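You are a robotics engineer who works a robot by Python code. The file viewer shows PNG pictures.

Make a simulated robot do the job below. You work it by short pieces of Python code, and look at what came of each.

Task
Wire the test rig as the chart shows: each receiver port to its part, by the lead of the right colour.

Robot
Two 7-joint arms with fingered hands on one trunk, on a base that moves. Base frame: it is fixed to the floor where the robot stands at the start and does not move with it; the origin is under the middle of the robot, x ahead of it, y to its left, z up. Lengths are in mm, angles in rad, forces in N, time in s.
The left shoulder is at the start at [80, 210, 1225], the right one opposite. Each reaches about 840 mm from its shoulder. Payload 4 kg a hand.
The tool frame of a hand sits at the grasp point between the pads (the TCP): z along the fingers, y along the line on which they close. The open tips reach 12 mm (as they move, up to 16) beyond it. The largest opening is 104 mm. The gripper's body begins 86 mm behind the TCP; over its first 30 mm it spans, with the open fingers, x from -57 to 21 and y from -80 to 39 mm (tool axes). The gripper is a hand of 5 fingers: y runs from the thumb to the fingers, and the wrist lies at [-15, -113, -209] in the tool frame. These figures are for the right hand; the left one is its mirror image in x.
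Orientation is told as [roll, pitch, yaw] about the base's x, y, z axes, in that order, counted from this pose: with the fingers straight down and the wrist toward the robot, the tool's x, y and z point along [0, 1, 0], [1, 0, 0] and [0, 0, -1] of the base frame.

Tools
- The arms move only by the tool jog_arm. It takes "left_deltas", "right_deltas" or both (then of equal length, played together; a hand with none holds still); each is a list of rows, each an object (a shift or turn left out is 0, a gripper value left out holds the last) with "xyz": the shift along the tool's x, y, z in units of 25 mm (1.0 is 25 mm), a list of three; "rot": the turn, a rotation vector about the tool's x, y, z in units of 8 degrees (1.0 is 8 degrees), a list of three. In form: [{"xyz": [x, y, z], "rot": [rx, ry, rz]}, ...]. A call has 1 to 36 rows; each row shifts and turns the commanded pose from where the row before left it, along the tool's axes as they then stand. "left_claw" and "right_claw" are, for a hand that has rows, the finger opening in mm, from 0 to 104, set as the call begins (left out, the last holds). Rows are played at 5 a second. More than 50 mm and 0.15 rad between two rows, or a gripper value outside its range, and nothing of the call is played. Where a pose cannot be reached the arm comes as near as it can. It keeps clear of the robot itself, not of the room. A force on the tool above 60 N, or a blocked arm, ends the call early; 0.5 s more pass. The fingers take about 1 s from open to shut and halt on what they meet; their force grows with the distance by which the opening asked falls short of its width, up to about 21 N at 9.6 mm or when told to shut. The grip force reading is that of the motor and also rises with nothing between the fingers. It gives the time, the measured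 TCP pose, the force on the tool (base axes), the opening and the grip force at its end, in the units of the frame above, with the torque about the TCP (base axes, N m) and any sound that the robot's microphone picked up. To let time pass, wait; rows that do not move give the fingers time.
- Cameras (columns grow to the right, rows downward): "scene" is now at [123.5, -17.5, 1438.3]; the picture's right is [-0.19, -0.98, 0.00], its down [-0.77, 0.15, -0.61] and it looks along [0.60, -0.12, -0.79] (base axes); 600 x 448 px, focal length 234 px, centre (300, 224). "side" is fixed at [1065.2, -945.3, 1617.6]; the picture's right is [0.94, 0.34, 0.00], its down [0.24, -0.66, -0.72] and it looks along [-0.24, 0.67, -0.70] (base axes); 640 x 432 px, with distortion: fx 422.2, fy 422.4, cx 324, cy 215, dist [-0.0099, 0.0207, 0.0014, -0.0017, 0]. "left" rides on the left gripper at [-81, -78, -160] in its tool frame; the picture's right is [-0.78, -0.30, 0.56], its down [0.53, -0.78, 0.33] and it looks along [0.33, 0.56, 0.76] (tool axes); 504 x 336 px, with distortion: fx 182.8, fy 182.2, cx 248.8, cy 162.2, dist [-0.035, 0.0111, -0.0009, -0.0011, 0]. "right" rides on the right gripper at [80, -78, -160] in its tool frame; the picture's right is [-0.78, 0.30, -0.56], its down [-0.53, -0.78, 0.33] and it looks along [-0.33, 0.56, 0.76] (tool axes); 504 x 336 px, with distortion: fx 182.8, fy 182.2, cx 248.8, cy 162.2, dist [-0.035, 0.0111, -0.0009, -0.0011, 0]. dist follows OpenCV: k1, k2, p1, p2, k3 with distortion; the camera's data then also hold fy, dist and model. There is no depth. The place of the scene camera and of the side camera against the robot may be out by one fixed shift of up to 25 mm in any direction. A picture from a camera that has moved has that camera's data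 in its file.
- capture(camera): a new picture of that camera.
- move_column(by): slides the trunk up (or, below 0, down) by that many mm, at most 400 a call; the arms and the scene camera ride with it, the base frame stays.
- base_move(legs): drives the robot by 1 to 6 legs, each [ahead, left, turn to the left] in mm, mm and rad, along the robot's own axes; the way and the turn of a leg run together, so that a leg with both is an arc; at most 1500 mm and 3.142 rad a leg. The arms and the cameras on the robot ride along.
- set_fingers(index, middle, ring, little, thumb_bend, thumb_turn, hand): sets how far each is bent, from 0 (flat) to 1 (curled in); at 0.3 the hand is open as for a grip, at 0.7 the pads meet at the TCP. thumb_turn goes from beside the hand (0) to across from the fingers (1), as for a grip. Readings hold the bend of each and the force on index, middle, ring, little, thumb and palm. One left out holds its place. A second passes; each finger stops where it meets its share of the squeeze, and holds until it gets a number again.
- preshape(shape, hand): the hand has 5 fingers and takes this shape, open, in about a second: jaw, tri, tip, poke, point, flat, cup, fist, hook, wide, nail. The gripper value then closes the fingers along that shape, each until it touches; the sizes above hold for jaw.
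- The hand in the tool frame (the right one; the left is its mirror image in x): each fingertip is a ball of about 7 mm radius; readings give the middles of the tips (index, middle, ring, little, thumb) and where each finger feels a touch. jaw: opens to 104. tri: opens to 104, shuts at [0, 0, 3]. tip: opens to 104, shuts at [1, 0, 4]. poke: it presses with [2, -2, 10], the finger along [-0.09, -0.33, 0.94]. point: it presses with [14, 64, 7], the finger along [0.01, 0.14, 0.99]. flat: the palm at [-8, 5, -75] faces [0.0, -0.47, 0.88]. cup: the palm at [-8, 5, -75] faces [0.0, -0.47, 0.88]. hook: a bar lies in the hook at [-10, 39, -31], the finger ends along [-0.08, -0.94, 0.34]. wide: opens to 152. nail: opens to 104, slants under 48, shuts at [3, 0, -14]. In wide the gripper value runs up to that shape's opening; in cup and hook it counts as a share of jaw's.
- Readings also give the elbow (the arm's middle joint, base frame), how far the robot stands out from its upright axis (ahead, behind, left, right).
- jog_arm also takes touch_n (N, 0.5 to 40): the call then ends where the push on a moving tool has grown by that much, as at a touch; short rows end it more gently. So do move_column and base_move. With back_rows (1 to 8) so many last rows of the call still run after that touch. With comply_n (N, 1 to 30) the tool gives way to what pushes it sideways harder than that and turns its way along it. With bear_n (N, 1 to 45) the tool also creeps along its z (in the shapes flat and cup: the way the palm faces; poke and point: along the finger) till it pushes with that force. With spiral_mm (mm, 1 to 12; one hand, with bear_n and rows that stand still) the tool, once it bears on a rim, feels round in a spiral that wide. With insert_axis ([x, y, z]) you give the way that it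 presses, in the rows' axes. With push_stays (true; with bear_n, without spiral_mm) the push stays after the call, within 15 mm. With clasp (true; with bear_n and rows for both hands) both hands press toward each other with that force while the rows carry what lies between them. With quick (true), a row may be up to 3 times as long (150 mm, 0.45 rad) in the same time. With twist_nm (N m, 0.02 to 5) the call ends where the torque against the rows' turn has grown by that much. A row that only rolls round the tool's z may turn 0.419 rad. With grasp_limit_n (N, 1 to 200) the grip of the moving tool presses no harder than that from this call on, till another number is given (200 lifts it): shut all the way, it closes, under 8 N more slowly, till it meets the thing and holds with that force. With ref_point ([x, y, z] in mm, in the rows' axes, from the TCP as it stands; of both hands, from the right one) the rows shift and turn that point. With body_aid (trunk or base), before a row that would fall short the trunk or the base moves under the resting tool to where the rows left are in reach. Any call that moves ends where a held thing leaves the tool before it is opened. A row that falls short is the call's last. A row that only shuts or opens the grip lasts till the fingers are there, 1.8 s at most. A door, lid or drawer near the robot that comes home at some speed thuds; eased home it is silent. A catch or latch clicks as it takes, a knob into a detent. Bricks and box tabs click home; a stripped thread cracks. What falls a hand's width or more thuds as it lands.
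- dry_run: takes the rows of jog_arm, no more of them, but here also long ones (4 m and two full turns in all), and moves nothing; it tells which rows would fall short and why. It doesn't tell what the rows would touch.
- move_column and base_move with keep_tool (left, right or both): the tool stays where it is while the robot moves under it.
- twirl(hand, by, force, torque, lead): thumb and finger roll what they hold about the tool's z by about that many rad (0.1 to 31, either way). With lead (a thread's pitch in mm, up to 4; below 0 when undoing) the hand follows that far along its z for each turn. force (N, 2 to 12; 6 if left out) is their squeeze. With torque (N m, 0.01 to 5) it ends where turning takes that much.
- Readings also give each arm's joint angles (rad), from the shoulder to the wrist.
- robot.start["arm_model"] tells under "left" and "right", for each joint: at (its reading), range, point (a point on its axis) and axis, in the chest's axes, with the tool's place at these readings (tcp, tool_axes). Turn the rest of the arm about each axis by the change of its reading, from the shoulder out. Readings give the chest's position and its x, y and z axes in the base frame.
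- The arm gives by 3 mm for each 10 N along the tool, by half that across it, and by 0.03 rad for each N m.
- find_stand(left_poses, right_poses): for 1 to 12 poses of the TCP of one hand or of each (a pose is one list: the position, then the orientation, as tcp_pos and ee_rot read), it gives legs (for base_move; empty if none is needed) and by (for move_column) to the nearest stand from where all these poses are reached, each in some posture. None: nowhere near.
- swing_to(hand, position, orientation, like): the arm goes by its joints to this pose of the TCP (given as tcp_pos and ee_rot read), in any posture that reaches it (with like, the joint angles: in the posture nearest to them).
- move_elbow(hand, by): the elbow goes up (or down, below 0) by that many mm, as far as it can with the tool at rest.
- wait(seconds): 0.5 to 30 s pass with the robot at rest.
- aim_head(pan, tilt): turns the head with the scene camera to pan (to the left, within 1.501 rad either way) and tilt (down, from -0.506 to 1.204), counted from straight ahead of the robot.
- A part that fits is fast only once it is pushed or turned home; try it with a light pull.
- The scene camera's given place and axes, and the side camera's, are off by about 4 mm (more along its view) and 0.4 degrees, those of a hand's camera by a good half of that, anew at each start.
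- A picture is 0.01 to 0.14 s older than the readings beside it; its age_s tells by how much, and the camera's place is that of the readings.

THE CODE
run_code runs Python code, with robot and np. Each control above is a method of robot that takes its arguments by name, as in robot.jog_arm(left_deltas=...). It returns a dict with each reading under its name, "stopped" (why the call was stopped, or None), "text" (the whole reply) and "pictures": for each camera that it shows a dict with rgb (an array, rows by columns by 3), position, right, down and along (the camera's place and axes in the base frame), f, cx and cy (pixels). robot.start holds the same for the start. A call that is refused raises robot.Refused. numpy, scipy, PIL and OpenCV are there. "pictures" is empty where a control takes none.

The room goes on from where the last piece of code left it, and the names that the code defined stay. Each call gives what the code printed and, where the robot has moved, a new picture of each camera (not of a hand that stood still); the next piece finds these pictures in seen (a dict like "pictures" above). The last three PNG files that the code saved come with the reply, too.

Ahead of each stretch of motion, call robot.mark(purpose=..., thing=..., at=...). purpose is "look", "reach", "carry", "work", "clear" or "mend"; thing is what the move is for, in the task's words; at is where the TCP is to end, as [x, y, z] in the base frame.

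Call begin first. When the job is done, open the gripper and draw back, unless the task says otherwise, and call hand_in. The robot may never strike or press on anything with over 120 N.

Request:
begin()

```text
The code runs in /workdir/runs/start0.
clock: 0.0
left_tcp_pos: [503.4, 245.8, 1057.4]
left_ee_rot: [0.0, 0.003, -0.001]
left_ft_force: [-0.3, -0.3, -0.5]
left_torque: [-0.02, 0.01, -0.03]
left_grip_width: 103.7
left_finger_force: 0.0
left_shape: jaw
left_bend: [0.3, 0.3, 0.3, 0.3, 0.3, 0.97]
left_finger forces: [0.0, 0.1, 0.0, 0.0, 0.0, 0.1]
left_fingertips: [[-5.9, 58.3, 3.0], [10.7, 59.0, 4.8], [28.4, 60.1, -0.2], [43.0, 56.8, -19.1], [0.2, -58.9, 1.6]]
left_joint angles: [0.227, 0.752, -0.073, 1.909, 0.161, -2.012, -0.04]
left_elbow: [266.6, 254.2, 989.5]
right_tcp_pos: [457.9, -249.1, 1066.7]
right_ee_rot: [0.001, 0.002, 0.002]
right_ft_force: [-0.8, -0.8, -0.1]
right_torque: [-0.02, 0.01, 0.0]
right_grip_width: 103.6
right_finger_force: 0.0
right_shape: jaw
right_bend: [0.3, 0.3, 0.3, 0.3, 0.3, 0.97]
right_finger forces: [0.1, 0.0, 0.0, 0.0, 0.1, 0.1]
right_fingertips: [[5.9, 57.9, 3.2], [-11.2, 59.4, 3.9], [-28.4, 59.0, -0.7], [-44.0, 56.6, -18.7], [-0.3, -58.9, 1.8]]
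right_joint angles: [0.724, 0.85, -0.607, 2.065, 0.586, -2.014, 0.333]
right_elbow: [233.9, -362.2, 1018.1]
trunk travel left (down, up): [-600.0, 240.0]
robot x, y, heading: [-5.0, -2.2, 0.001]
stands out: [579.0, 270.0, 309.0, 430.0]
chest position: [3.4, -1.1, 1224.5]
chest axes: [[1.0, 0.0, -0.0026], [0.0, 1.0, 0.0002], [0.0026, -0.0002, 1.0]]
head pan, tilt: [-0.188, 0.906]
at 0 s; pictures: scene, right, left, side
```

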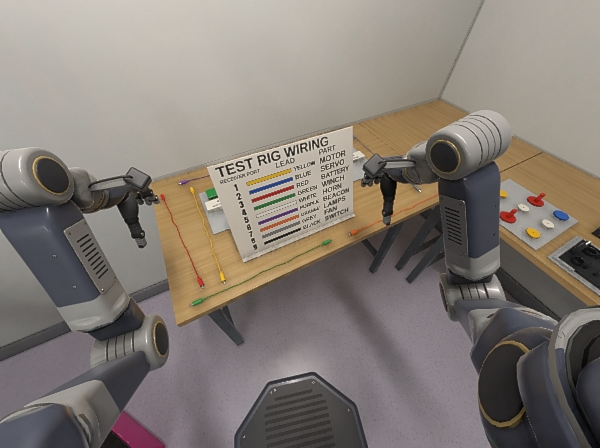

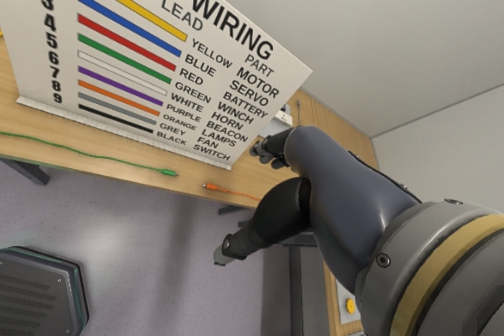

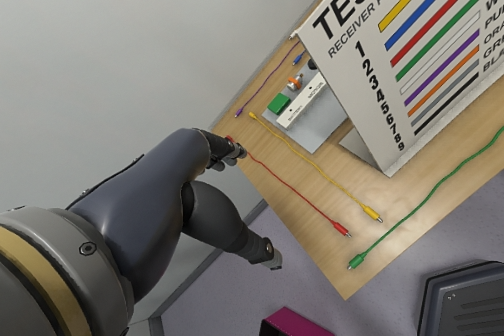

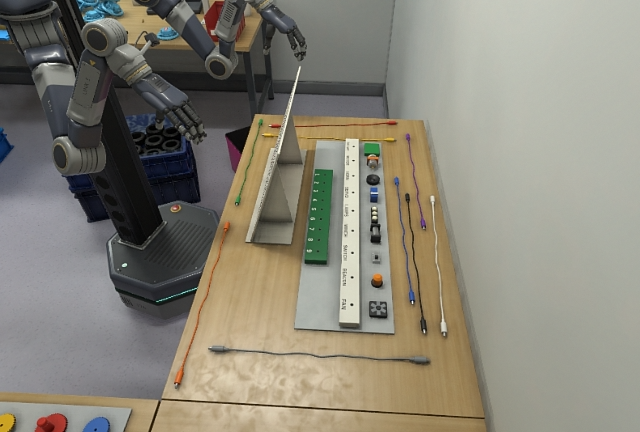

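```python
from PIL import Image
import cv2, json, os
print(os.getcwd())
st=robot.start
print(st.keys())
for k,v in st['pictures'].items():
    print(k,{a:(b if a!='rgb' else b.shape) for a,b in v.items()})
def up(img,box=None,s=3,name='a.png'):
    if box is not None:
        x0,y0,x1,y1=box
        img=img[y0:y1,x0:x1]
    im=cv2.resize(img,None,fx=s,fy=s,interpolation=cv2.INTER_CUBIC)
    Image.fromarray(im).save(name)
P=st['pictures']
up(P['scene']['rgb'],(140,100,450,340),4,'a.png')
up(P['side']['rgb'],(160,100,480,400),4,'b.png')
up(P['left']['rgb'],(200,0,504,310),4,'c.png')
print(st['arm_model'])
```

```text
/workdir/runs/start0
dict_keys(['stopped', 'text', 'clock', 'left_tcp_pos', 'left_ee_rot', 'left_ft_force', 'left_torque', 'left_grip_width', 'left_finger_force', 'left_shape', 'left_bend', 'left_finger forces', 'left_fingertips', 'left_joint angles', 'left_elbow', 'right_tcp_pos', 'right_ee_rot', 'right_ft_force', 'right_torque', 'right_grip_width', 'right_finger_force', 'right_shape', 'right_bend', 'right_finger forces', 'right_fingertips', 'right_joint angles', 'right_elbow', 'trunk travel left (down, up)', 'robot x, y, heading', 'stands out', 'chest position', 'chest axes', 'head pan, tilt', 'pictures', 'arm_model'])
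scene {'position': array([ 123.5,  -17.5, 1438.3]), 'right': array([-1.872e-01, -9.823e-01,  2.000e-04]), 'down': array([-0.7747,  0.1475, -0.6149]), 'along': array([ 0.604 , -0.1153, -0.7886]), 'f': 233.5, 'cx': 300.0, 'cy': 224.0, 'age_s': 0.033, 'rgb': (448, 600, 3)}
right {'position': array([ 380.5, -167.1, 1227.5]), 'right': array([ 0.297 , -0.7768,  0.5552]), 'down': array([-0.7777, -0.5342, -0.3314]), 'along': array([ 0.554 , -0.3335, -0.7628]), 'f': 182.8, 'cx': 248.8, 'cy': 162.2, 'fy': 182.2, 'dist': array([-0.035 ,  0.0111, -0.0009, -0.0011,  0.    ]), 'model': 'radial', 'age_s': 0.03, 'rgb': (336, 504, 3)}
left {'position': array([ 425.4,  166. , 1217.6]), 'right': array([-0.2968, -0.7762, -0.5563]), 'down': array([-0.7764,  0.5353, -0.3326]), 'along': array([ 0.5559,  0.3332, -0.7616]), 'f': 182.8, 'cx': 248.8, 'cy': 162.2, 'fy': 182.2, 'dist': array([-0.035 ,  0.0111, -0.0009, -0.0011,  0.    ]), 'model': 'radial', 'age_s': 0.036, 'rgb': (336, 504, 3)}
side {'position': array([1065.2, -945.3, 1617.6]), 'right': array([0.9396, 0.3422, 0.    ]), 'down': array([ 0.239 , -0.6564, -0.7155]), 'along': array([-0.2448,  0.6723, -0.6986]), 'f': 422.2, 'cx': 324.0, 'cy': 215.0, 'fy': 422.4, 'dist': array([-0.0099,  0.0207,  0.0014, -0.0017,  0.    ]), 'model': 'radial', 'age_s': 0.019, 'rgb': (432, 640, 3)}
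{'left': {'at': [0.22707, 0.75241, -0.07383, 1.90956, 0.15987, -2.01184, -0.03944], 'range': [[-1.8675, 1.8675], [-1.15192, 2.16421], [-2.56563, 2.56563], [0.03491, 2.56563], [-2.86234, 2.86234], [-2.00713, 2.00713], [-3.00197, 3.00197]], 'point': [[76.7, 210.3, 70.2], [76.9, 210.3, 0.2], [137.0, 224.1, -65.3], [262.7, 254.6, -231.9], [289.6, 254.5, -137.6], [383.7, 261.8, 43.2], [426.0, 261.8, -12.5]], 'axis': [[-0.0026, 0.0002, 1.0], [0.2252, -0.9743, 0.0008], [-0.6677, -0.1537, 0.7284], [0.1722, -0.9838, -0.0498], [-0.4613, -0.0359, -0.8865], [0.0315, -0.9992, 0.024], [-0.605, 0.0001, 0.7962]], 'slides': [False, False, False, False, False, False, False], 'tcp': [498.0, 246.8, -165.6], 'tool_axes': [[-0.0001, 1.0, -0.0002], [1.0, 0.0001, 0.004], [0.004, -0.0002, -1.0]]}, 'right': {'at': [0.72449, 0.85032, -0.6065, 2.06525, 0.58678, -2.01341, 0.33406], 'range': [[-1.8675, 1.8675], [-1.15192, 2.16421], [-2.56563, 2.56563], [0.03491, 2.56563], [-2.86234, 2.86234], [-2.00713, 2.00713], [-3.00197, 3.00197]], 'point': [[76.7, -209.7, 70.3], [76.9, -209.7, 0.3], [127.7, -254.5, -58.9], [230.5, -360.5, -209.5], [253.6, -324.0, -121.5], [339.4, -263.6, 53.5], [381.7, -263.6, -2.3]], 'axis': [[0.0026, -0.0002, -1.0], [-0.6627, -0.7488, -0.0015], [0.5644, -0.4982, -0.6582], [-0.264, -0.8644, 0.4279], [0.4206, 0.296, 0.8576], [0.2607, -0.9448, 0.1983], [0.6051, -0.0001, -0.7961]], 'slides': [False, False, False, False, False, False, False], 'tcp': [453.7, -248.6, -155.3], 'tool_axes': [[0.0004, 1.0, 0.0001], [1.0, -0.0004, 0.0041], [0.0041, 0.0001, -1.0]]}}
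at 0 s; pictures: a.png, b.png, c.png
```

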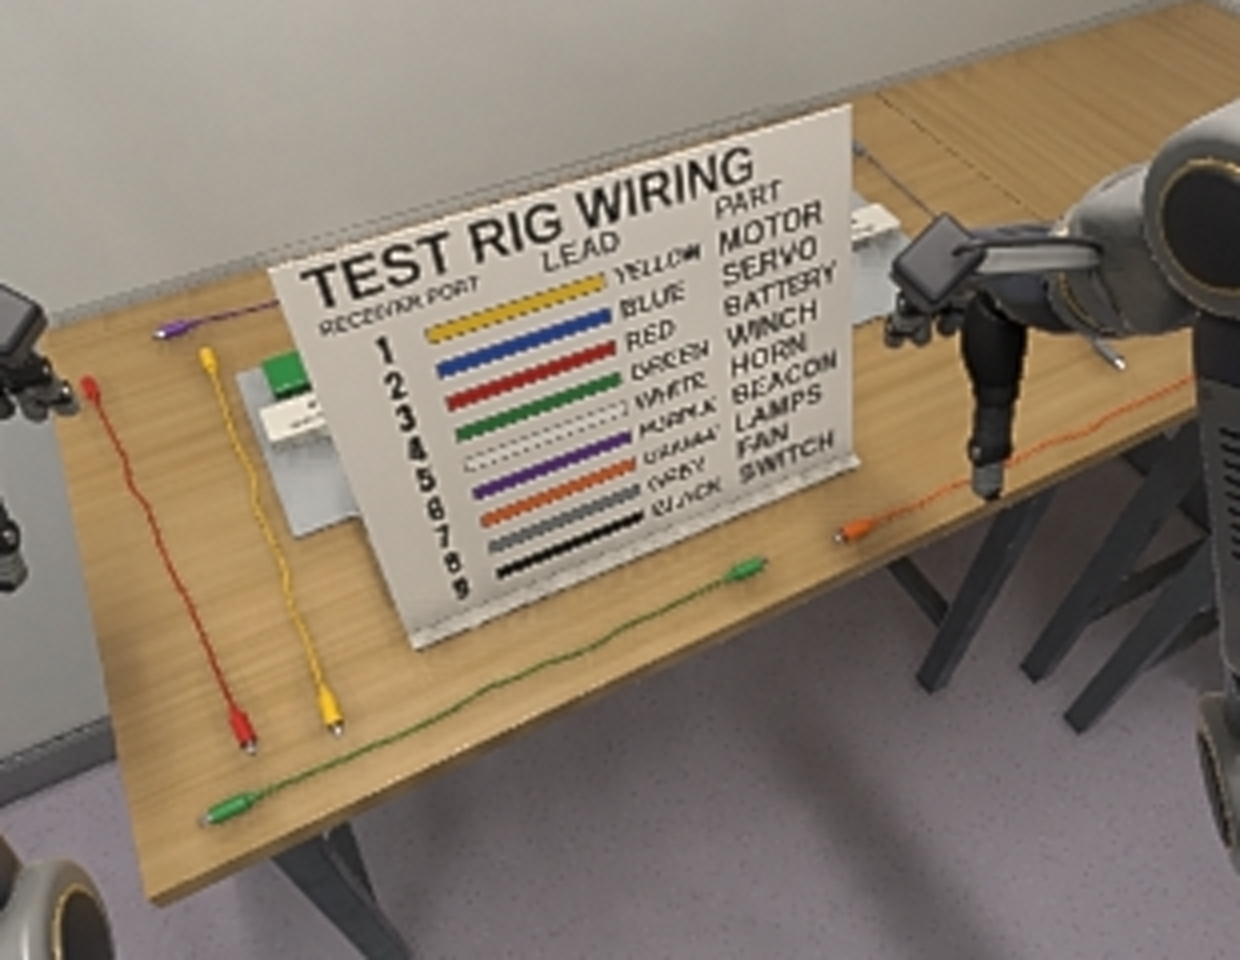

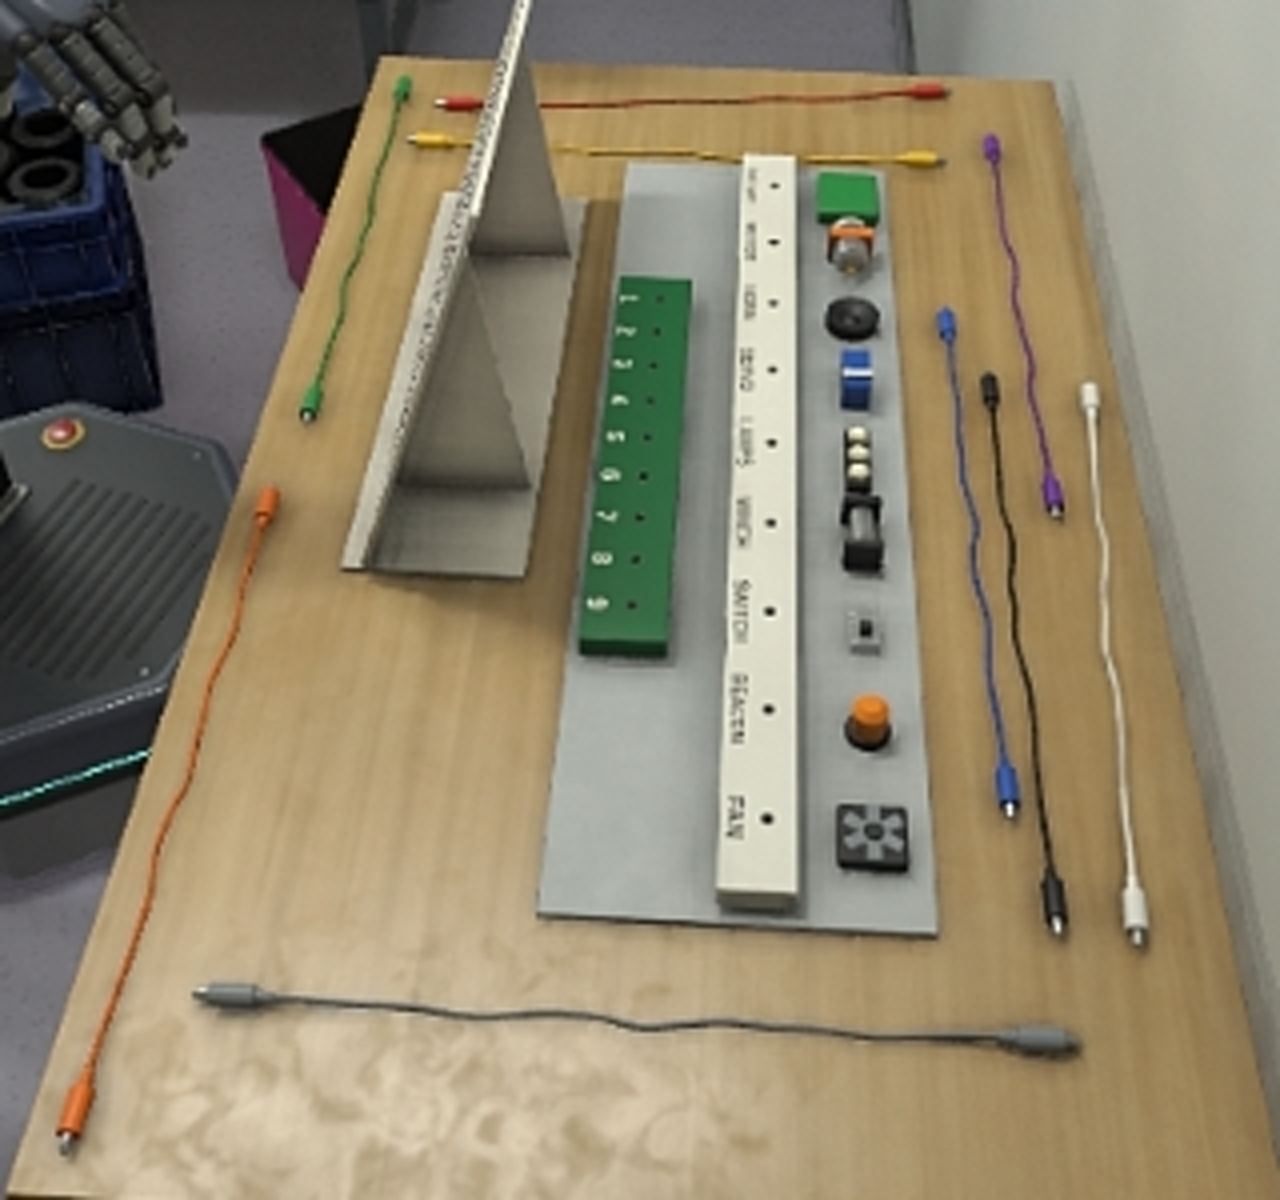

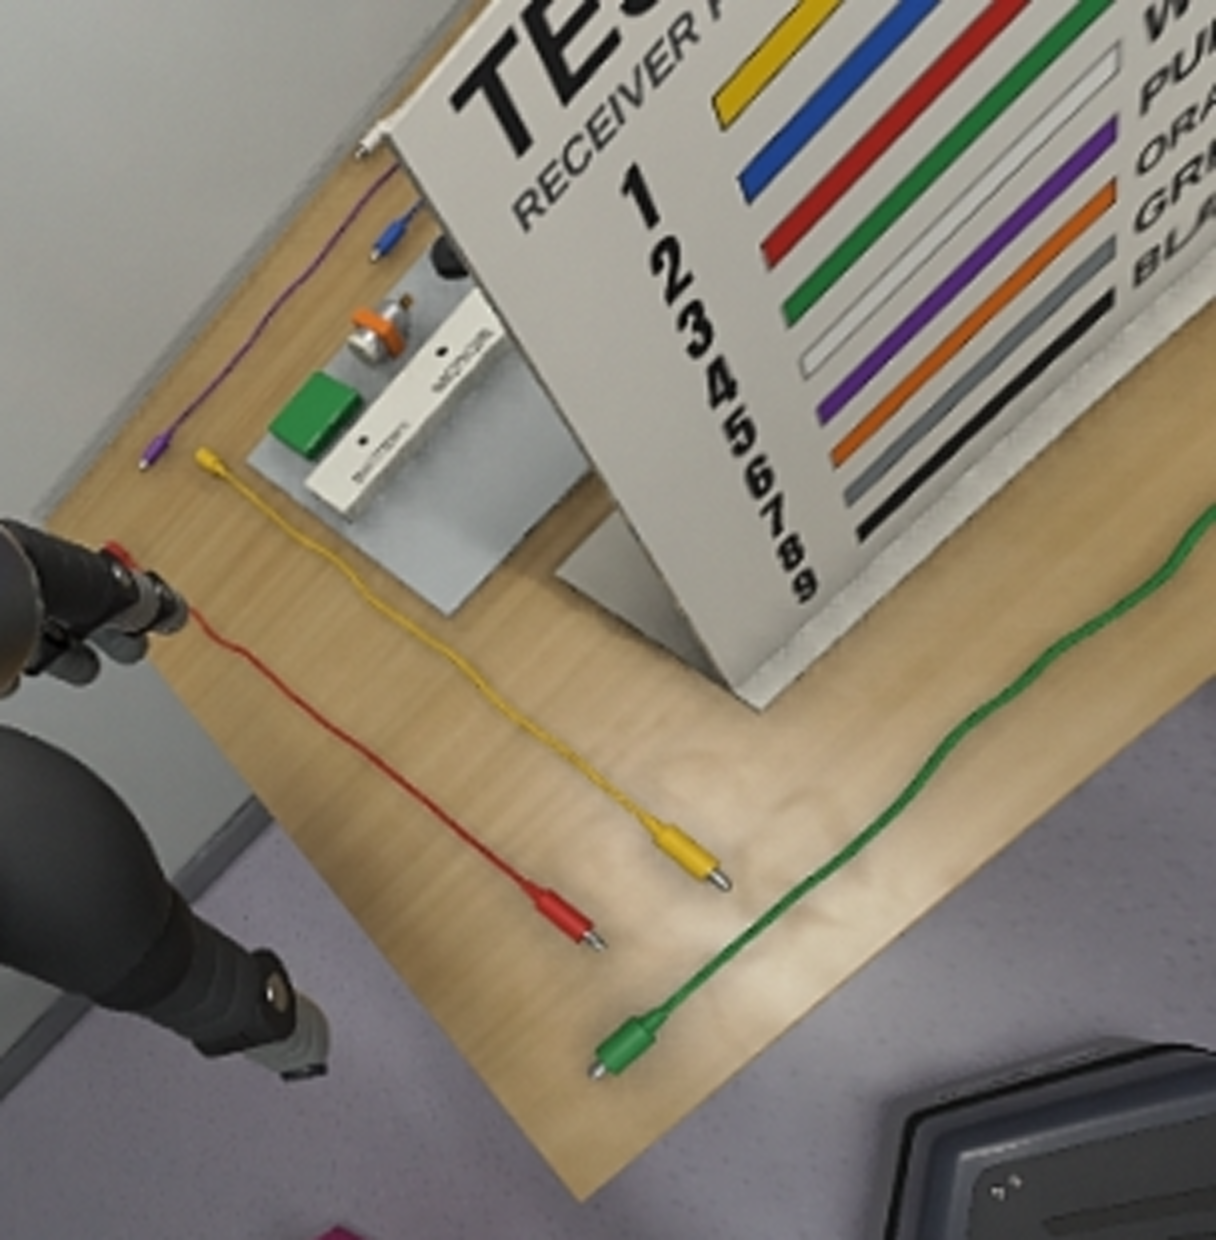

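```python
def K(c):
    return np.array([[c['f'],0,c['cx']],[0,c.get('fy',c['f']),c['cy']],[0,0,1.]])
def Rc(c):
    R=np.array([c['right'],c['down'],c['along']],float)
    u,s,vt=np.linalg.svd(R); return u@vt
def ray(c,uv):
    d=np.array(c.get('dist',np.zeros(5)),float)
    p=cv2.undistortPointsIter(np.array([[uv]],float),K(c),d,None,None,(3,50,1e-9))[0,0] if hasattr(cv2,'undistortPointsIter') else cv2.undistortPoints(np.array([[uv]],float),K(c),d)[0,0]
    v=Rc(c).T@np.array([p[0],p[1],1.]); return np.array(c['position'],float),v/np.linalg.norm(v)
def proj(c,X):
    X=np.atleast_2d(np.array(X,float))
    Xc=(X-c['position'])@Rc(c).T
    d=np.array(c.get('dist',np.zeros(5)),float)
    p,_=cv2.projectPoints(Xc,np.zeros(3),np.zeros(3),K(c),d)
    return p[:,0]
def onz(c,uv,z):
    o,v=ray(c,uv); return o+v*(z-o[2])/v[2]
def tri(obs):
    A=np.zeros((3,3));b=np.zeros(3);rs=[]
    for c,uv in obs:
        o,v=ray(c,uv);M=np.eye(3)-np.outer(v,v);A+=M;b+=M@o;rs.append((o,M))
    X=np.linalg.solve(A,b)
    return X,[round(float(np.linalg.norm(M@(X-o))),1) for o,M in rs]
np.set_printoptions(precision=1,suppress=True,linewidth=160)
A=lambda x,y:(140+(x+.5)/4-.5,100+(y+.5)/4-.5)
B=lambda x,y:(160+(x+.5)/4-.5,100+(y+.5)/4-.5)
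C=lambda x,y:(200+(x+.5)/4-.5,(y+.5)/4-.5)
sc,sd,lf,rt=P['scene'],P['side'],P['left'],P['right']
pts={'tablecornerFL':[(sc,A(155,897)),(sd,B(381,56)),(lf,C(582,1200))],
'greenL':[(sc,A(228,810)),(sd,B(402,88)),(lf,C(625,1045))],
'redN':[(sc,A(241,728)),(sd,B(464,103)),(lf,C(563,913))],
'yelN':[(sc,A(331,709)),(sd,B(436,141)),(lf,C(686,851))],
'yelF':[(sc,A(208,360)),(sd,B(920,158)),(lf,C(208,461))],
'purL':[(sc,A(176,329)),(sd,B(991,147)),(lf,C(156,450))],
'greenR':[(sc,A(745,570)),(sd,B(312,398)),(rt,(168,172.5))],
'orangeL':[(sc,A(857,528)),(sd,B(267,504)),(rt,(213,187))],
'chartTL':[(sc,A(270,268)),(sd,(300.5,66)),(lf,C(388,124))],
'chartTR':[(sc,A(851,104)),(sd,B(472,215)),(rt,(313,71))],
'chartBR':[(sc,A(860,463)),(sd,B(343,569)),(rt,(229,169))],
'chartBL':[(sc,A(418,648)),(sd,B(444,193)),(lf,C(760,712))],
'chartBackL':[(sd,B(587,201)),(lf,C(556,574))],
'plateNL':[(sc,A(296,535)),(sd,B(626,165)),(lf,C(449,615))],
'plateFL':[(sc,A(236,372)),(sd,B(882,170)),(lf,C(247,460))],
'battery':[(sd,B(774,186)),(lf,C(363,441))],
'motor':[(sd,B(773,242)),(lf,C(441,351))],
}
for k,o in pts.items():
    print(k,*tri(o), '|', tri([a for a in o if a[0] is not sd])[0] if len(o)>2 else '')
```

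```text
tablecornerFL [353.7 268.6 790.6] [3.4, 3.8, 6.0] | [356.8 274.3 774.2]
greenL [401.8 219.4 796.8] [2.6, 4.9, 6.6] | [406.8 224.1 781.6]
redN [463.1 214.7 797.2] [3.5, 3.1, 5.8] | [469.1 218.8 781.9]
yelN [465.9 150.6 797.7] [3.3, 2.9, 5.6] | [471.1 152.4 784.8]
yelF [865.  272.3 802.8] [6.3, 7.1, 11.8] | [883.  279.5 790.8]
purL [917.9 309.4 802.7] [6.1, 6.5, 11.6] | [927.5 314.  798.4]
greenR [ 527.4 -179.3  801.7] [4.8, 5.7, 10.0] | [ 539.1 -179.9  782.4]
orangeL [ 551.1 -285.7  802.3] [5.6, 5.7, 9.5] | [ 583.4 -303.2  746.2]
chartTL [ 611.1  115.3 1088. ] [6.1, 4.3, 9.9] | [ 610.5  116.5 1090.6]
chartTR [ 722.8 -284.  1087.6] [5.6, 6.4, 11.3] | [ 646.7 -252.3 1126.7]
chartBR [ 623.6 -312.   795.2] [4.6, 8.5, 12.4] | [ 655.9 -325.9  752.4]
chartBL [505.8  85.8 796.7] [3.2, 4.6, 7.0] | [513.7  86.5 781.6]
chartBackL [623.3 117.1 799.9] [7.1, 7.1] | 
plateNL [633.8 180.8 797.8] [4.3, 7.6, 10.1] | [653.5 187.3 773.1]
plateFL [839.6 243.5 803.3] [4.7, 7.5, 10.6] | [861.1 251.1 787.6]
battery [769.8 161.9 823.6] [8.4, 8.4] | 
motor [792.1  88.9 824.3] [8.8, 8.8] |
at 0 s; pictures: none, as the robot has not moved
```

```python
import multiprocessing, scipy
print(multiprocessing.cpu_count(), scipy.__version__, cv2.__version__)
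print([m for m in dir(robot) if not m.startswith('_')])
up(P['side']['rgb'],(0,0,320,330),4,'a.png')
up(P['right']['rgb'],None,3,'b.png')
up(P['scene']['rgb'],None,2.5,'c.png')
```

```text
2 1.16.1 4.12.0
['Refused', 'start']
at 0 s; pictures: a.png, b.png, c.png
```

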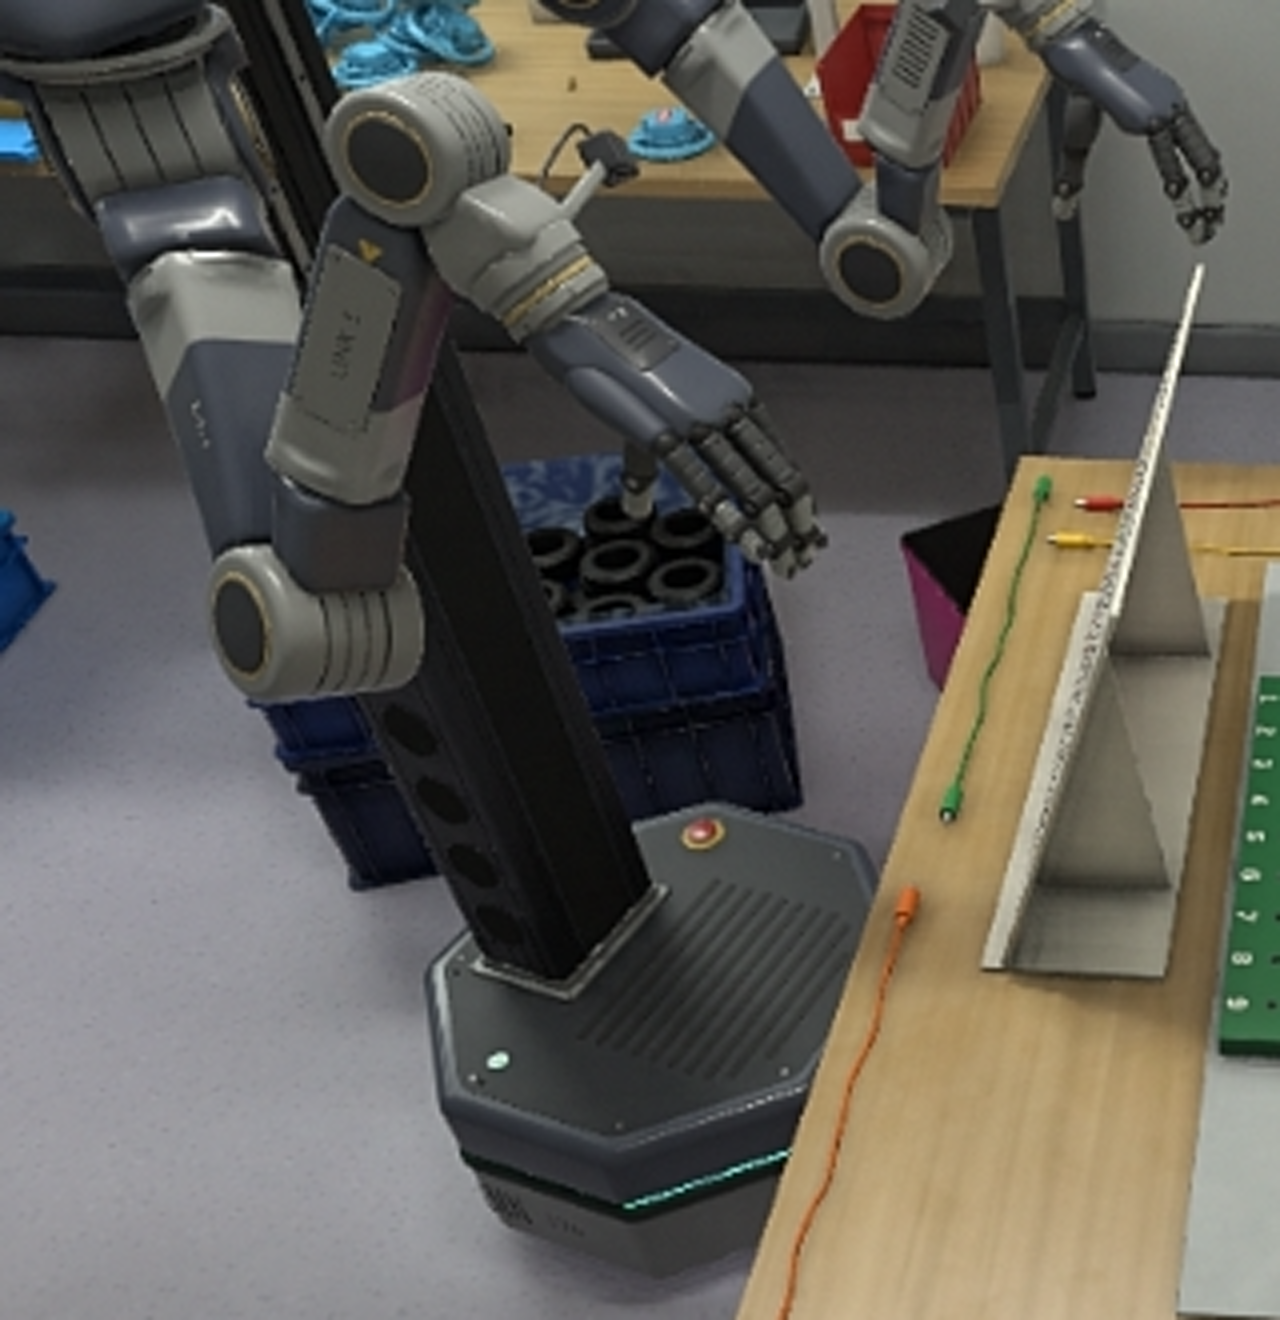

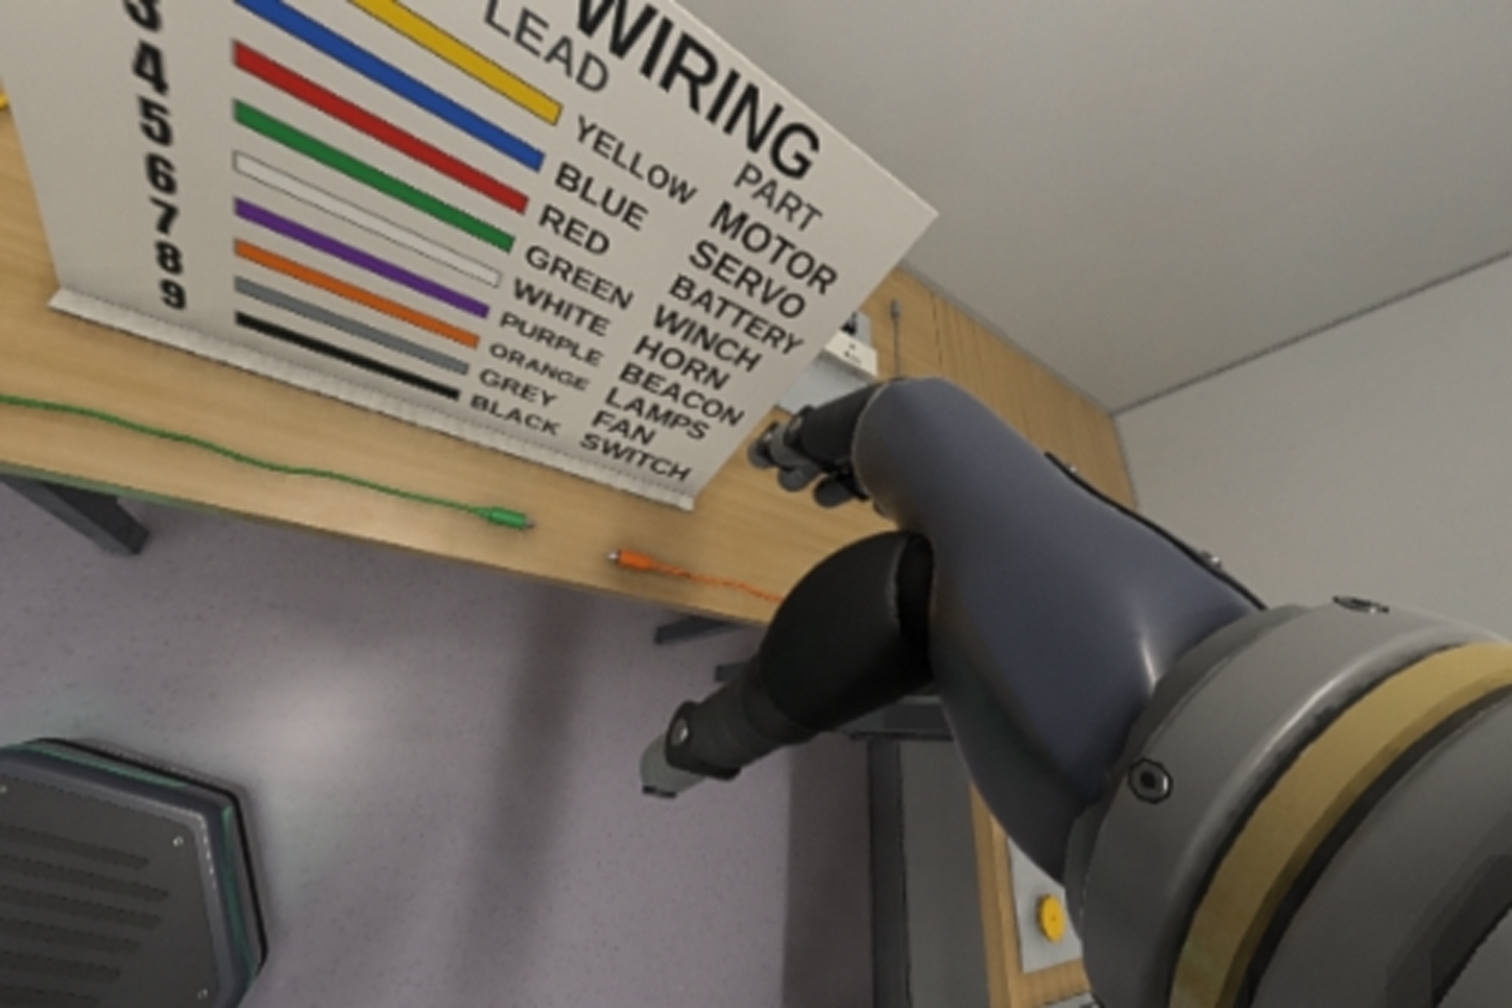

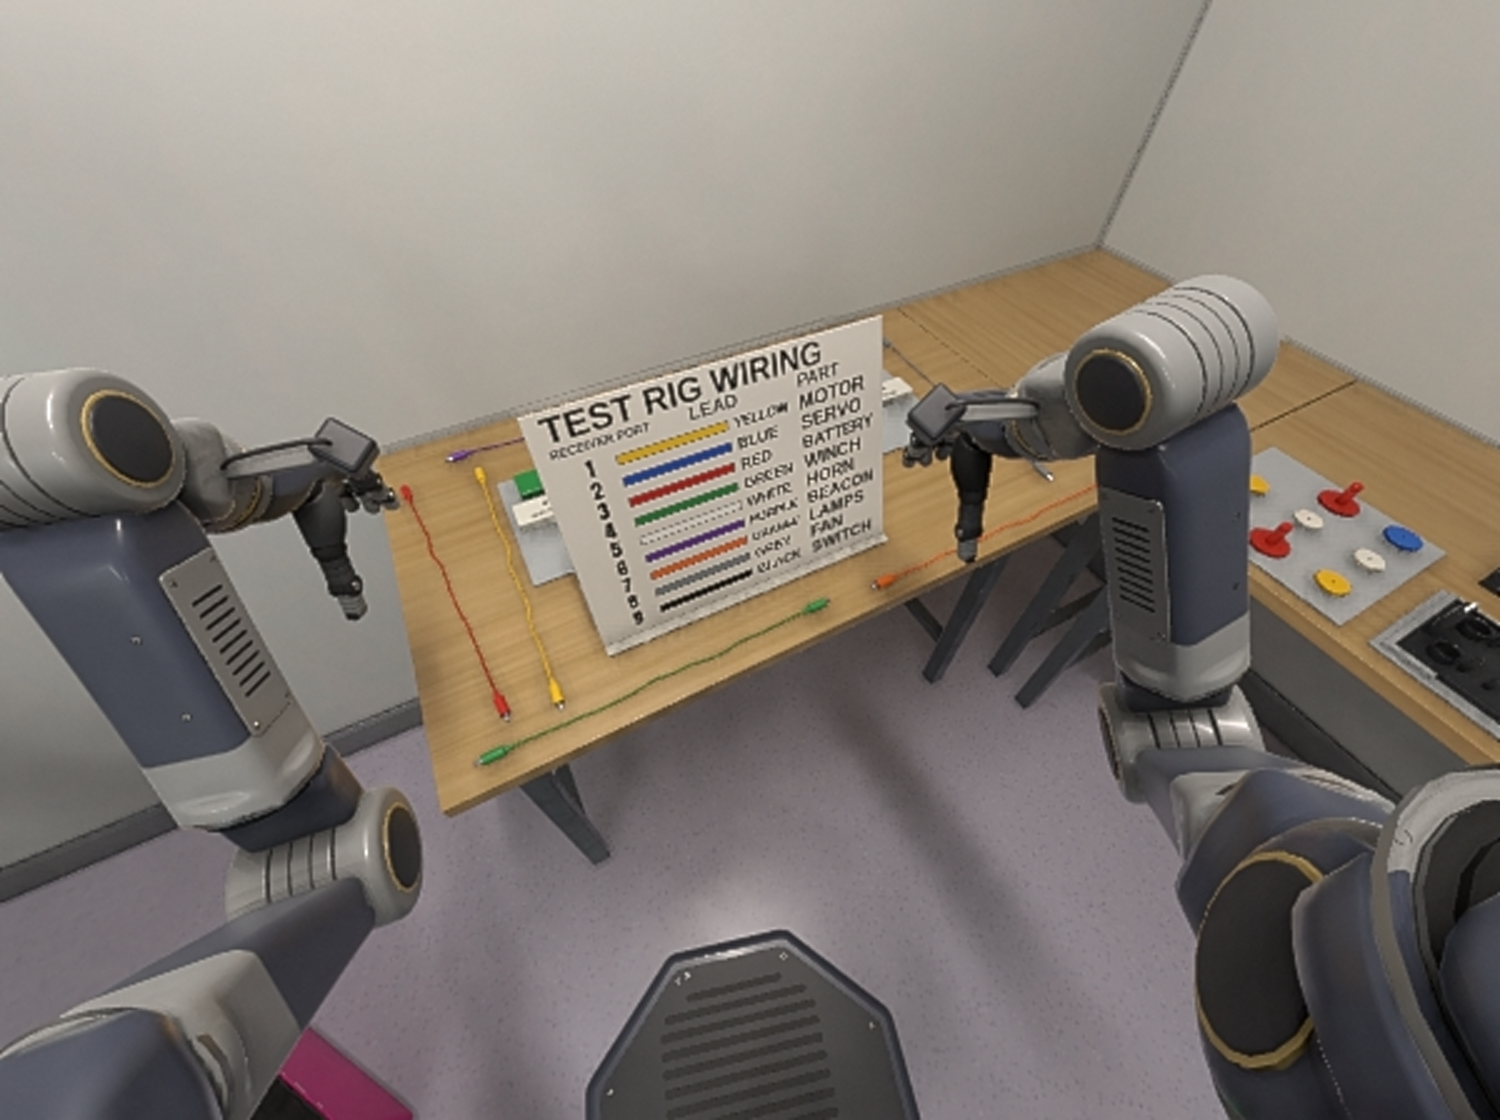

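```python
from scipy.optimize import least_squares
from scipy.spatial.transform import Rotation as Rot
D=lambda x,y:((x+.5)/3-.5,(y+.5)/3-.5)
obs0={'tablecornerFL':[('scene',A(150,893)),('side',B(381,56)),('left',C(582,1200))],
'greenL':[('scene',A(228,810)),('side',B(402,88)),('left',C(625,1045))],
'redN':[('scene',A(241,728)),('side',B(464,103)),('left',C(563,913))],
'yelN':[('scene',A(331,709)),('side',B(436,141)),('left',C(686,851))],
'yelF':[('scene',A(208,360)),('side',B(920,158)),('left',C(208,461))],
'redF':[('scene',A(90,388)),('side',B(930,92))],
'purL':[('scene',A(176,329)),('side',B(991,147)),('left',C(156,450))],
'blueL':[('side',B(946,324)),('left',C(389,239))],
'greenR':[('scene',A(747,569)),('side',B(312,398)),('right',D(508,517))],
'orangeL':[('scene',A(857,528)),('side',B(267,504)),('right',D(635,560))],
'chartTL':[('scene',A(270,268)),('side',(300,66)),('left',C(388,124))],
'chartTR':[('scene',A(851,104)),('side',B(474,215)),('right',D(938,213))],
'chartBR':[('scene',A(860,463)),('side',B(343,569)),('right',D(692,508))],
'chartBL':[('scene',A(418,648)),('side',B(444,193)),('left',C(760,712)),('right',D(48,304))],
'chartBackL':[('side',B(587,201)),('left',C(556,574))],
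'plateNL':[('scene',A(296,535)),('side',B(626,165)),('left',C(449,615))],
'plateFL':[('scene',A(236,372)),('side',B(882,170)),('left',C(247,460))],
'BATTERY':[('side',B(774,186)),('left',C(363,441))],
'MOTOR':[('side',B(773,242)),('left',C(441,351))],
'FAN':[('side',B(767,819)),('right',D(851,346)),('scene',A(864,207))],
'greyF':[('side',B(1045,1041)),('right',D(895,309)),('scene',A(861,149))],
'greyN':[('side',B(232,995)),('scene',A(1110,354))],
}
def adj(c,dp,dr):
    c2=dict(c);R=Rc(c)@Rot.from_rotvec(dr).as_matrix().T
    c2['position']=np.array(c['position'])+dp;c2['right'],c2['down'],c2['along']=R
    return c2
names=list(obs0);cams=['scene','side','left','right']
X0=np.array([tri([(P[c],uv) for c,uv in obs0[n]])[0] for n in names])
plugs=['greenL','redN','yelN','yelF','redF','purL','blueL','greenR','orangeL','greyF','greyN']
def unpack(p):
    cs={}
    for i,c in enumerate(cams):
        q=p[6*i:6*i+6]; sh=p[24:27] if c=='scene' else p[27:30] if c=='side' else 0
        cs[c]=adj(P[c],q[:3]+sh,q[3:]*1e-3)
    return cs,p[30],p[31:].reshape(-1,3)
def res(p):
    cs,zt,X=unpack(p);r=[]
    for n,x in zip(names,X):
        for c,uv in obs0[n]: r+=list((proj(cs[c],x)[0]-uv)/0.4)
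        if n in plugs: r.append((x[2]-zt-7)/0.7)
        if n=='tablecornerFL': r.append((x[2]-zt)/0.7)
    for i,c in enumerate(cams):
        q=p[6*i:6*i+6]; s=1 if i<2 else .55
        r+=list(q[:3]/(3*s))+list(q[3:]/(5*s))
    r+=list(p[24:27]/14)+list((p[24:27]-p[27:30])/3)
    return np.array(r)
p0=np.r_[np.zeros(30),790,X0.ravel()]
s=least_squares(res,p0,loss='soft_l1')
cs,zt,X=unpack(s.x)
print(s.cost,zt,s.x[:30].reshape(-1,6))
M=dict(zip(names,X))
d=M['BATTERY']-M['FAN'];th=np.arctan2(-d[0],d[1]);print(np.degrees(th))
d=M['chartBL']-M['chartBR'];print(np.degrees(np.arctan2(-d[0],d[1])))
RT=Rot.from_rotvec([0,0,th]).as_matrix()
T=lambda x:np.array(x)@RT
for n in names: print(n,T(M[n]),[np.round(proj(cs[c],M[n])[0]-uv,1).tolist() for c,uv in obs0[n]])
```

```text
33.63493372759965 806.1321119575169 [[ 0.4 -0.8  0.4 -6.2 -5.1  0. ]
 [-0.1  1.1 -0.   3.4 -5.1  3.6]
 [ 1.   0.9 -0.8  0.9  0.5  0.2]
 [-1.2 -1.1  0.7 -6.2 -2.  -1. ]
 [ 7.4  6.8  9.6  7.2  8.   9.6]]
16.941330751311323
16.459997026469235
tablecornerFL [425.  151.5 806.5] [[-0.3, 0.5], [0.1, 0.4], [0.1, -0.2]]
greenL [455.6  90.9 813. ] [[0.3, -0.6], [0.2, -0.1], [-0.0, 0.4]]
redN [510.4  69.  813.1] [[0.5, -0.2], [-0.9, 0.1], [-0.4, 0.1]]
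yelN [494.8   8.6 813.1] [[-0.0, 0.0], [-0.9, -0.0], [-0.1, -0.1]]
yelF [912.    9.8 813.3] [[0.1, -0.1], [0.1, 0.1], [-0.0, 0.3]]
redF [926.2 117.5 812.9] [[0.0, -0.3], [-0.1, -0.2]]
purL [973.3  29.8 813.2] [[-0.1, -0.1], [-0.1, 0.3], [-0.0, 0.0]]
blueL [ 919.6 -210.1  813.2] [[0.1, -0.0], [0.1, 0.0]]
greenR [ 459.3 -327.3  813.4] [[-0.1, -0.1], [-0.2, 0.9], [-0.2, -0.1]]
orangeL [ 450.5 -431.2  813.3] [[-0.0, 0.3], [-0.1, 0.2], [-0.0, -0.2]]
chartTL [ 622.8  -65.2 1096.7] [[-0.1, -0.1], [-0.1, 0.1], [0.0, -0.0]]
chartTR [ 617.5 -482.4 1096.3] [[0.0, 0.1], [0.1, -0.1], [0.0, 0.1]]
chartBR [ 512.  -480.7  808.5] [[0.1, -0.0], [0.3, -0.1], [0.0, 0.3]]
chartBL [515.5 -62.6 810.3] [[-0.8, 0.3], [0.1, -0.1], [0.0, -0.5], [-0.0, 0.2]]
chartBackL [634.4 -64.4 808.9] [[0.1, -0.0], [0.0, 0.0]]
plateNL [664.3 -10.4 810.2] [[0.2, 0.2], [0.5, -0.3], [0.1, 0.0]]
plateFL [879.  -10.2 814.1] [[0.2, 0.3], [0.1, -0.1], [-0.1, -0.1]]
BATTERY [787.6 -64.4 831.1] [[0.1, -0.1], [0.1, 0.0]]
MOTOR [ 787.8 -139.9  831.4] [[0.2, -0.2], [0.2, 0.1]]
FAN [ 787.6 -676.8  838.8] [[-0.1, 0.0], [2.9, -0.2], [-0.3, 1.4]]
greyF [ 932.5 -784.6  812.9] [[-0.1, -0.0], [0.2, 0.0], [-0.3, -1.0]]
greyN [ 511.7 -783.7  812.8] [[0.0, -0.1], [0.2, -0.3]]
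at 0 s; pictures: none, as the robot has not moved
```

```python
sd2=cs['side'];sc2=cs['scene']
a=onz(sd2,B(539,914),zt+4);b=onz(sd2,B(626,165),zt+4);d=b-a;print(np.degrees(np.arctan2(-d[0],d[1])))
a=onz(sd2,B(767,819),831);b=onz(sd2,B(774,186),831);d=b-a;th=np.arctan2(-d[0],d[1]);print(np.degrees(th))
RT=Rot.from_rotvec([0,0,th]).as_matrix()
stripuv=dict(zip('BATTERY MOTOR HORN SERVO LAMPS WINCH SWITCH BEACON FAN'.split(),[(774,186),(773,242),(773,303),(772,370),(771,443),(770,523),(769,611),(768,709),(767,819)]))
portuv=dict(zip(range(1,10),[(659,299),(656,331),(653,365),(650,400),(647,437),(643,476),(639,517),(635,559),(631,605)]))
for k,v in {**stripuv,**portuv}.items(): print(k,T(onz(sd2,B(*v),831)))
pl={'blueR':(1006,783),'blackL':(989,387),'blackR':(1053,897),'purR':(1053,494),'whiteL':(1089,394),'whiteR':(1134,908),'orangeR':(76,1107),'blueRtip':(1011,817),'blackRtip':(1058,935),'orangeRtip':(66,1152),'greyNtip':(194,993),'greyFtip':(1080,1044)}
for k,v in pl.items(): print(k,T(onz(sd2,B(*v),zt+7)))
for k,v in {'tabFarL':(1056,81),'tabFar2':(1275,1195),'tabNear2':(5,1195),'plateNR':(539,914),'plateFR':(937,935),'gus1':(570,254),'gus2':(529,486),'chartBackR':(525,576)}.items(): print(k,T(onz(sd2,B(*v),zt)))
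E=lambda x,y:((x+.5)/2.5-.5,(y+.5)/2.5-.5)
for k,v in {'legL':(600,860),'legR':(932,680),'leg3':(995,672),'leg4':(1025,702),'wallfloor':(0,905),'wallfloor2':(420,725)}.items(): print(k,T(onz(sc2,E(*v),0)))
for k,v in {'rt_edge1':(1255,598),'rt_edge2':(1500,765),'corner':(1100,247)}.items(): print(k,T(onz(sc2,E(*v),zt)))
F=lambda x,y:((x+.5)/4-.5,(y+.5)/4-.5)
for z in (200,250,300):
    print(z,[onz(sd2,F(*v),z) for v in [(570,985),(650,885),(490,955),(615,1140),(440,1080),(430,975),(715,805),(860,845)]])
    print('  ',[onz(sc2,E(*v),z) for v in [(672,957),(785,930),(882,1005),(588,1085)]])
print(T([-5,-2,0]))
up(P['side']['rgb'],(290,230,470,380),7,'a.png')
up(P['side']['rgb'],(290,120,470,270),7,'b.png')
```

```text
17.185249016413895
17.00920612416651
BATTERY [787.2 -65.5 831. ]
MOTOR [ 786.9 -141.1  831. ]
HORN [ 787.4 -216.9  831. ]
SERVO [ 787.2 -293.2  831. ]
LAMPS [ 787.  -369.2  831. ]
WINCH [ 787.  -444.9  831. ]
SWITCH [ 787.  -520.4  831. ]
BEACON [ 787.1 -596.2  831. ]
FAN [ 787.2 -672.4  831. ]
1 [ 701.9 -217.6  831. ]
2 [ 701.8 -255.1  831. ]
3 [ 701.8 -293.2  831. ]
4 [ 701.8 -330.7  831. ]
5 [ 702.  -368.5  831. ]
6 [ 701.6 -406.6  831. ]
7 [ 701.4 -444.8  831. ]
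8 [ 701.2 -482.   831. ]
9 [ 701.3 -520.7  831. ]
blueR [ 926.2 -627.6  813.1]
blackL [ 945.6 -281.4  813.1]
blackR [ 945.1 -701.4  813.1]
purR [ 979.9 -388.6  813.1]
whiteL [1017.4 -284.4  813.1]
whiteR [ 988.6 -705.6  813.1]
orangeR [ 448.3 -848.3  813.1]
blueRtip [ 926.9 -650.8  813.1]
blackRtip [ 945.3 -724.6  813.1]
orangeRtip [ 450.3 -870.6  813.1]
greyNtip [ 491.  -784.7  813.1]
greyFtip [ 949.5 -786.4  813.1]
tabFarL [1044.5  152.7  806.1]
tabFar2 [1036.1 -855.   806.1]
tabNear2 [ 425.  -889.8  806.1]
plateNR [ 664.6 -724.1  806.1]
plateFR [ 881.2 -724.2  806.1]
gus1 [ 626.4 -134.1  806.1]
gus2 [ 622.6 -396.1  806.1]
chartBackR [ 629.2 -478.6  806.1]
legL [529.1 110.5   0. ]
legR [ 535.2 -834.6    0. ]
leg3 [  473.7 -1004.      0. ]
leg4 [  369.  -1013.3     0. ]
wallfloor [1043.2 1276.2    0. ]
wallfloor2 [1047.6  418.2    0. ]
rt_edge1 [ 199.8 -859.1  806.1]
rt_edge2 [ -68.7 -889.2  806.1]
corner [ 1040.4 -1505.7   806.1]
200 [array([-122.1,  -30.1,  200. ]), array([-133.9,  134.8,  200. ]), array([-236.2,  -23.8,  200. ]), array([  56.5, -191. ,  200. ]), array([-165.6, -190. ,  200. ]), array([-278.8,  -72.3,  200. ]), array([-143.2,  282.1,  200. ]), array([ 63.8, 282.2, 200. ])]
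   [array([244.7, 102.3, 200. ]), array([ 247. , -103.6,  200. ]), array([ 110.2, -241.8,  200. ]), array([101. , 251.4, 200. ])]
250 [array([-80.2, -61.8, 250. ]), array([-91.6,  97.2, 250. ]), array([-190.3,  -55.8,  250. ]), array([  92.1, -217.1,  250. ]), array([-122.2, -216.1,  250. ]), array([-231.5, -102.6,  250. ]), array([-100.6,  239.5,  250. ]), array([ 99.1, 239.6, 250. ])]
   [array([240.2,  97.8, 250. ]), array([242.4, -99.9, 250. ]), array([ 111.1, -232.6,  250. ]), array([102.2, 240.9, 250. ])]
300 [array([-38.4, -93.6, 300. ]), array([-49.4,  59.7, 300. ]), array([-144.5,  -87.8,  300. ]), array([ 127.7, -243.3,  300. ]), array([ -78.8, -242.3,  300. ]), array([-184.2, -132.9,  300. ]), array([-58. , 196.8, 300. ]), array([134.5, 196.9, 300. ])]
   [array([235.7,  93.2, 300. ]), array([237.7, -96.2, 300. ]), array([ 111.9, -223.3,  300. ]), array([103.4, 230.4, 300. ])]
[-5.4 -0.4  0. ]
at 0 s; pictures: a.png, b.png
```

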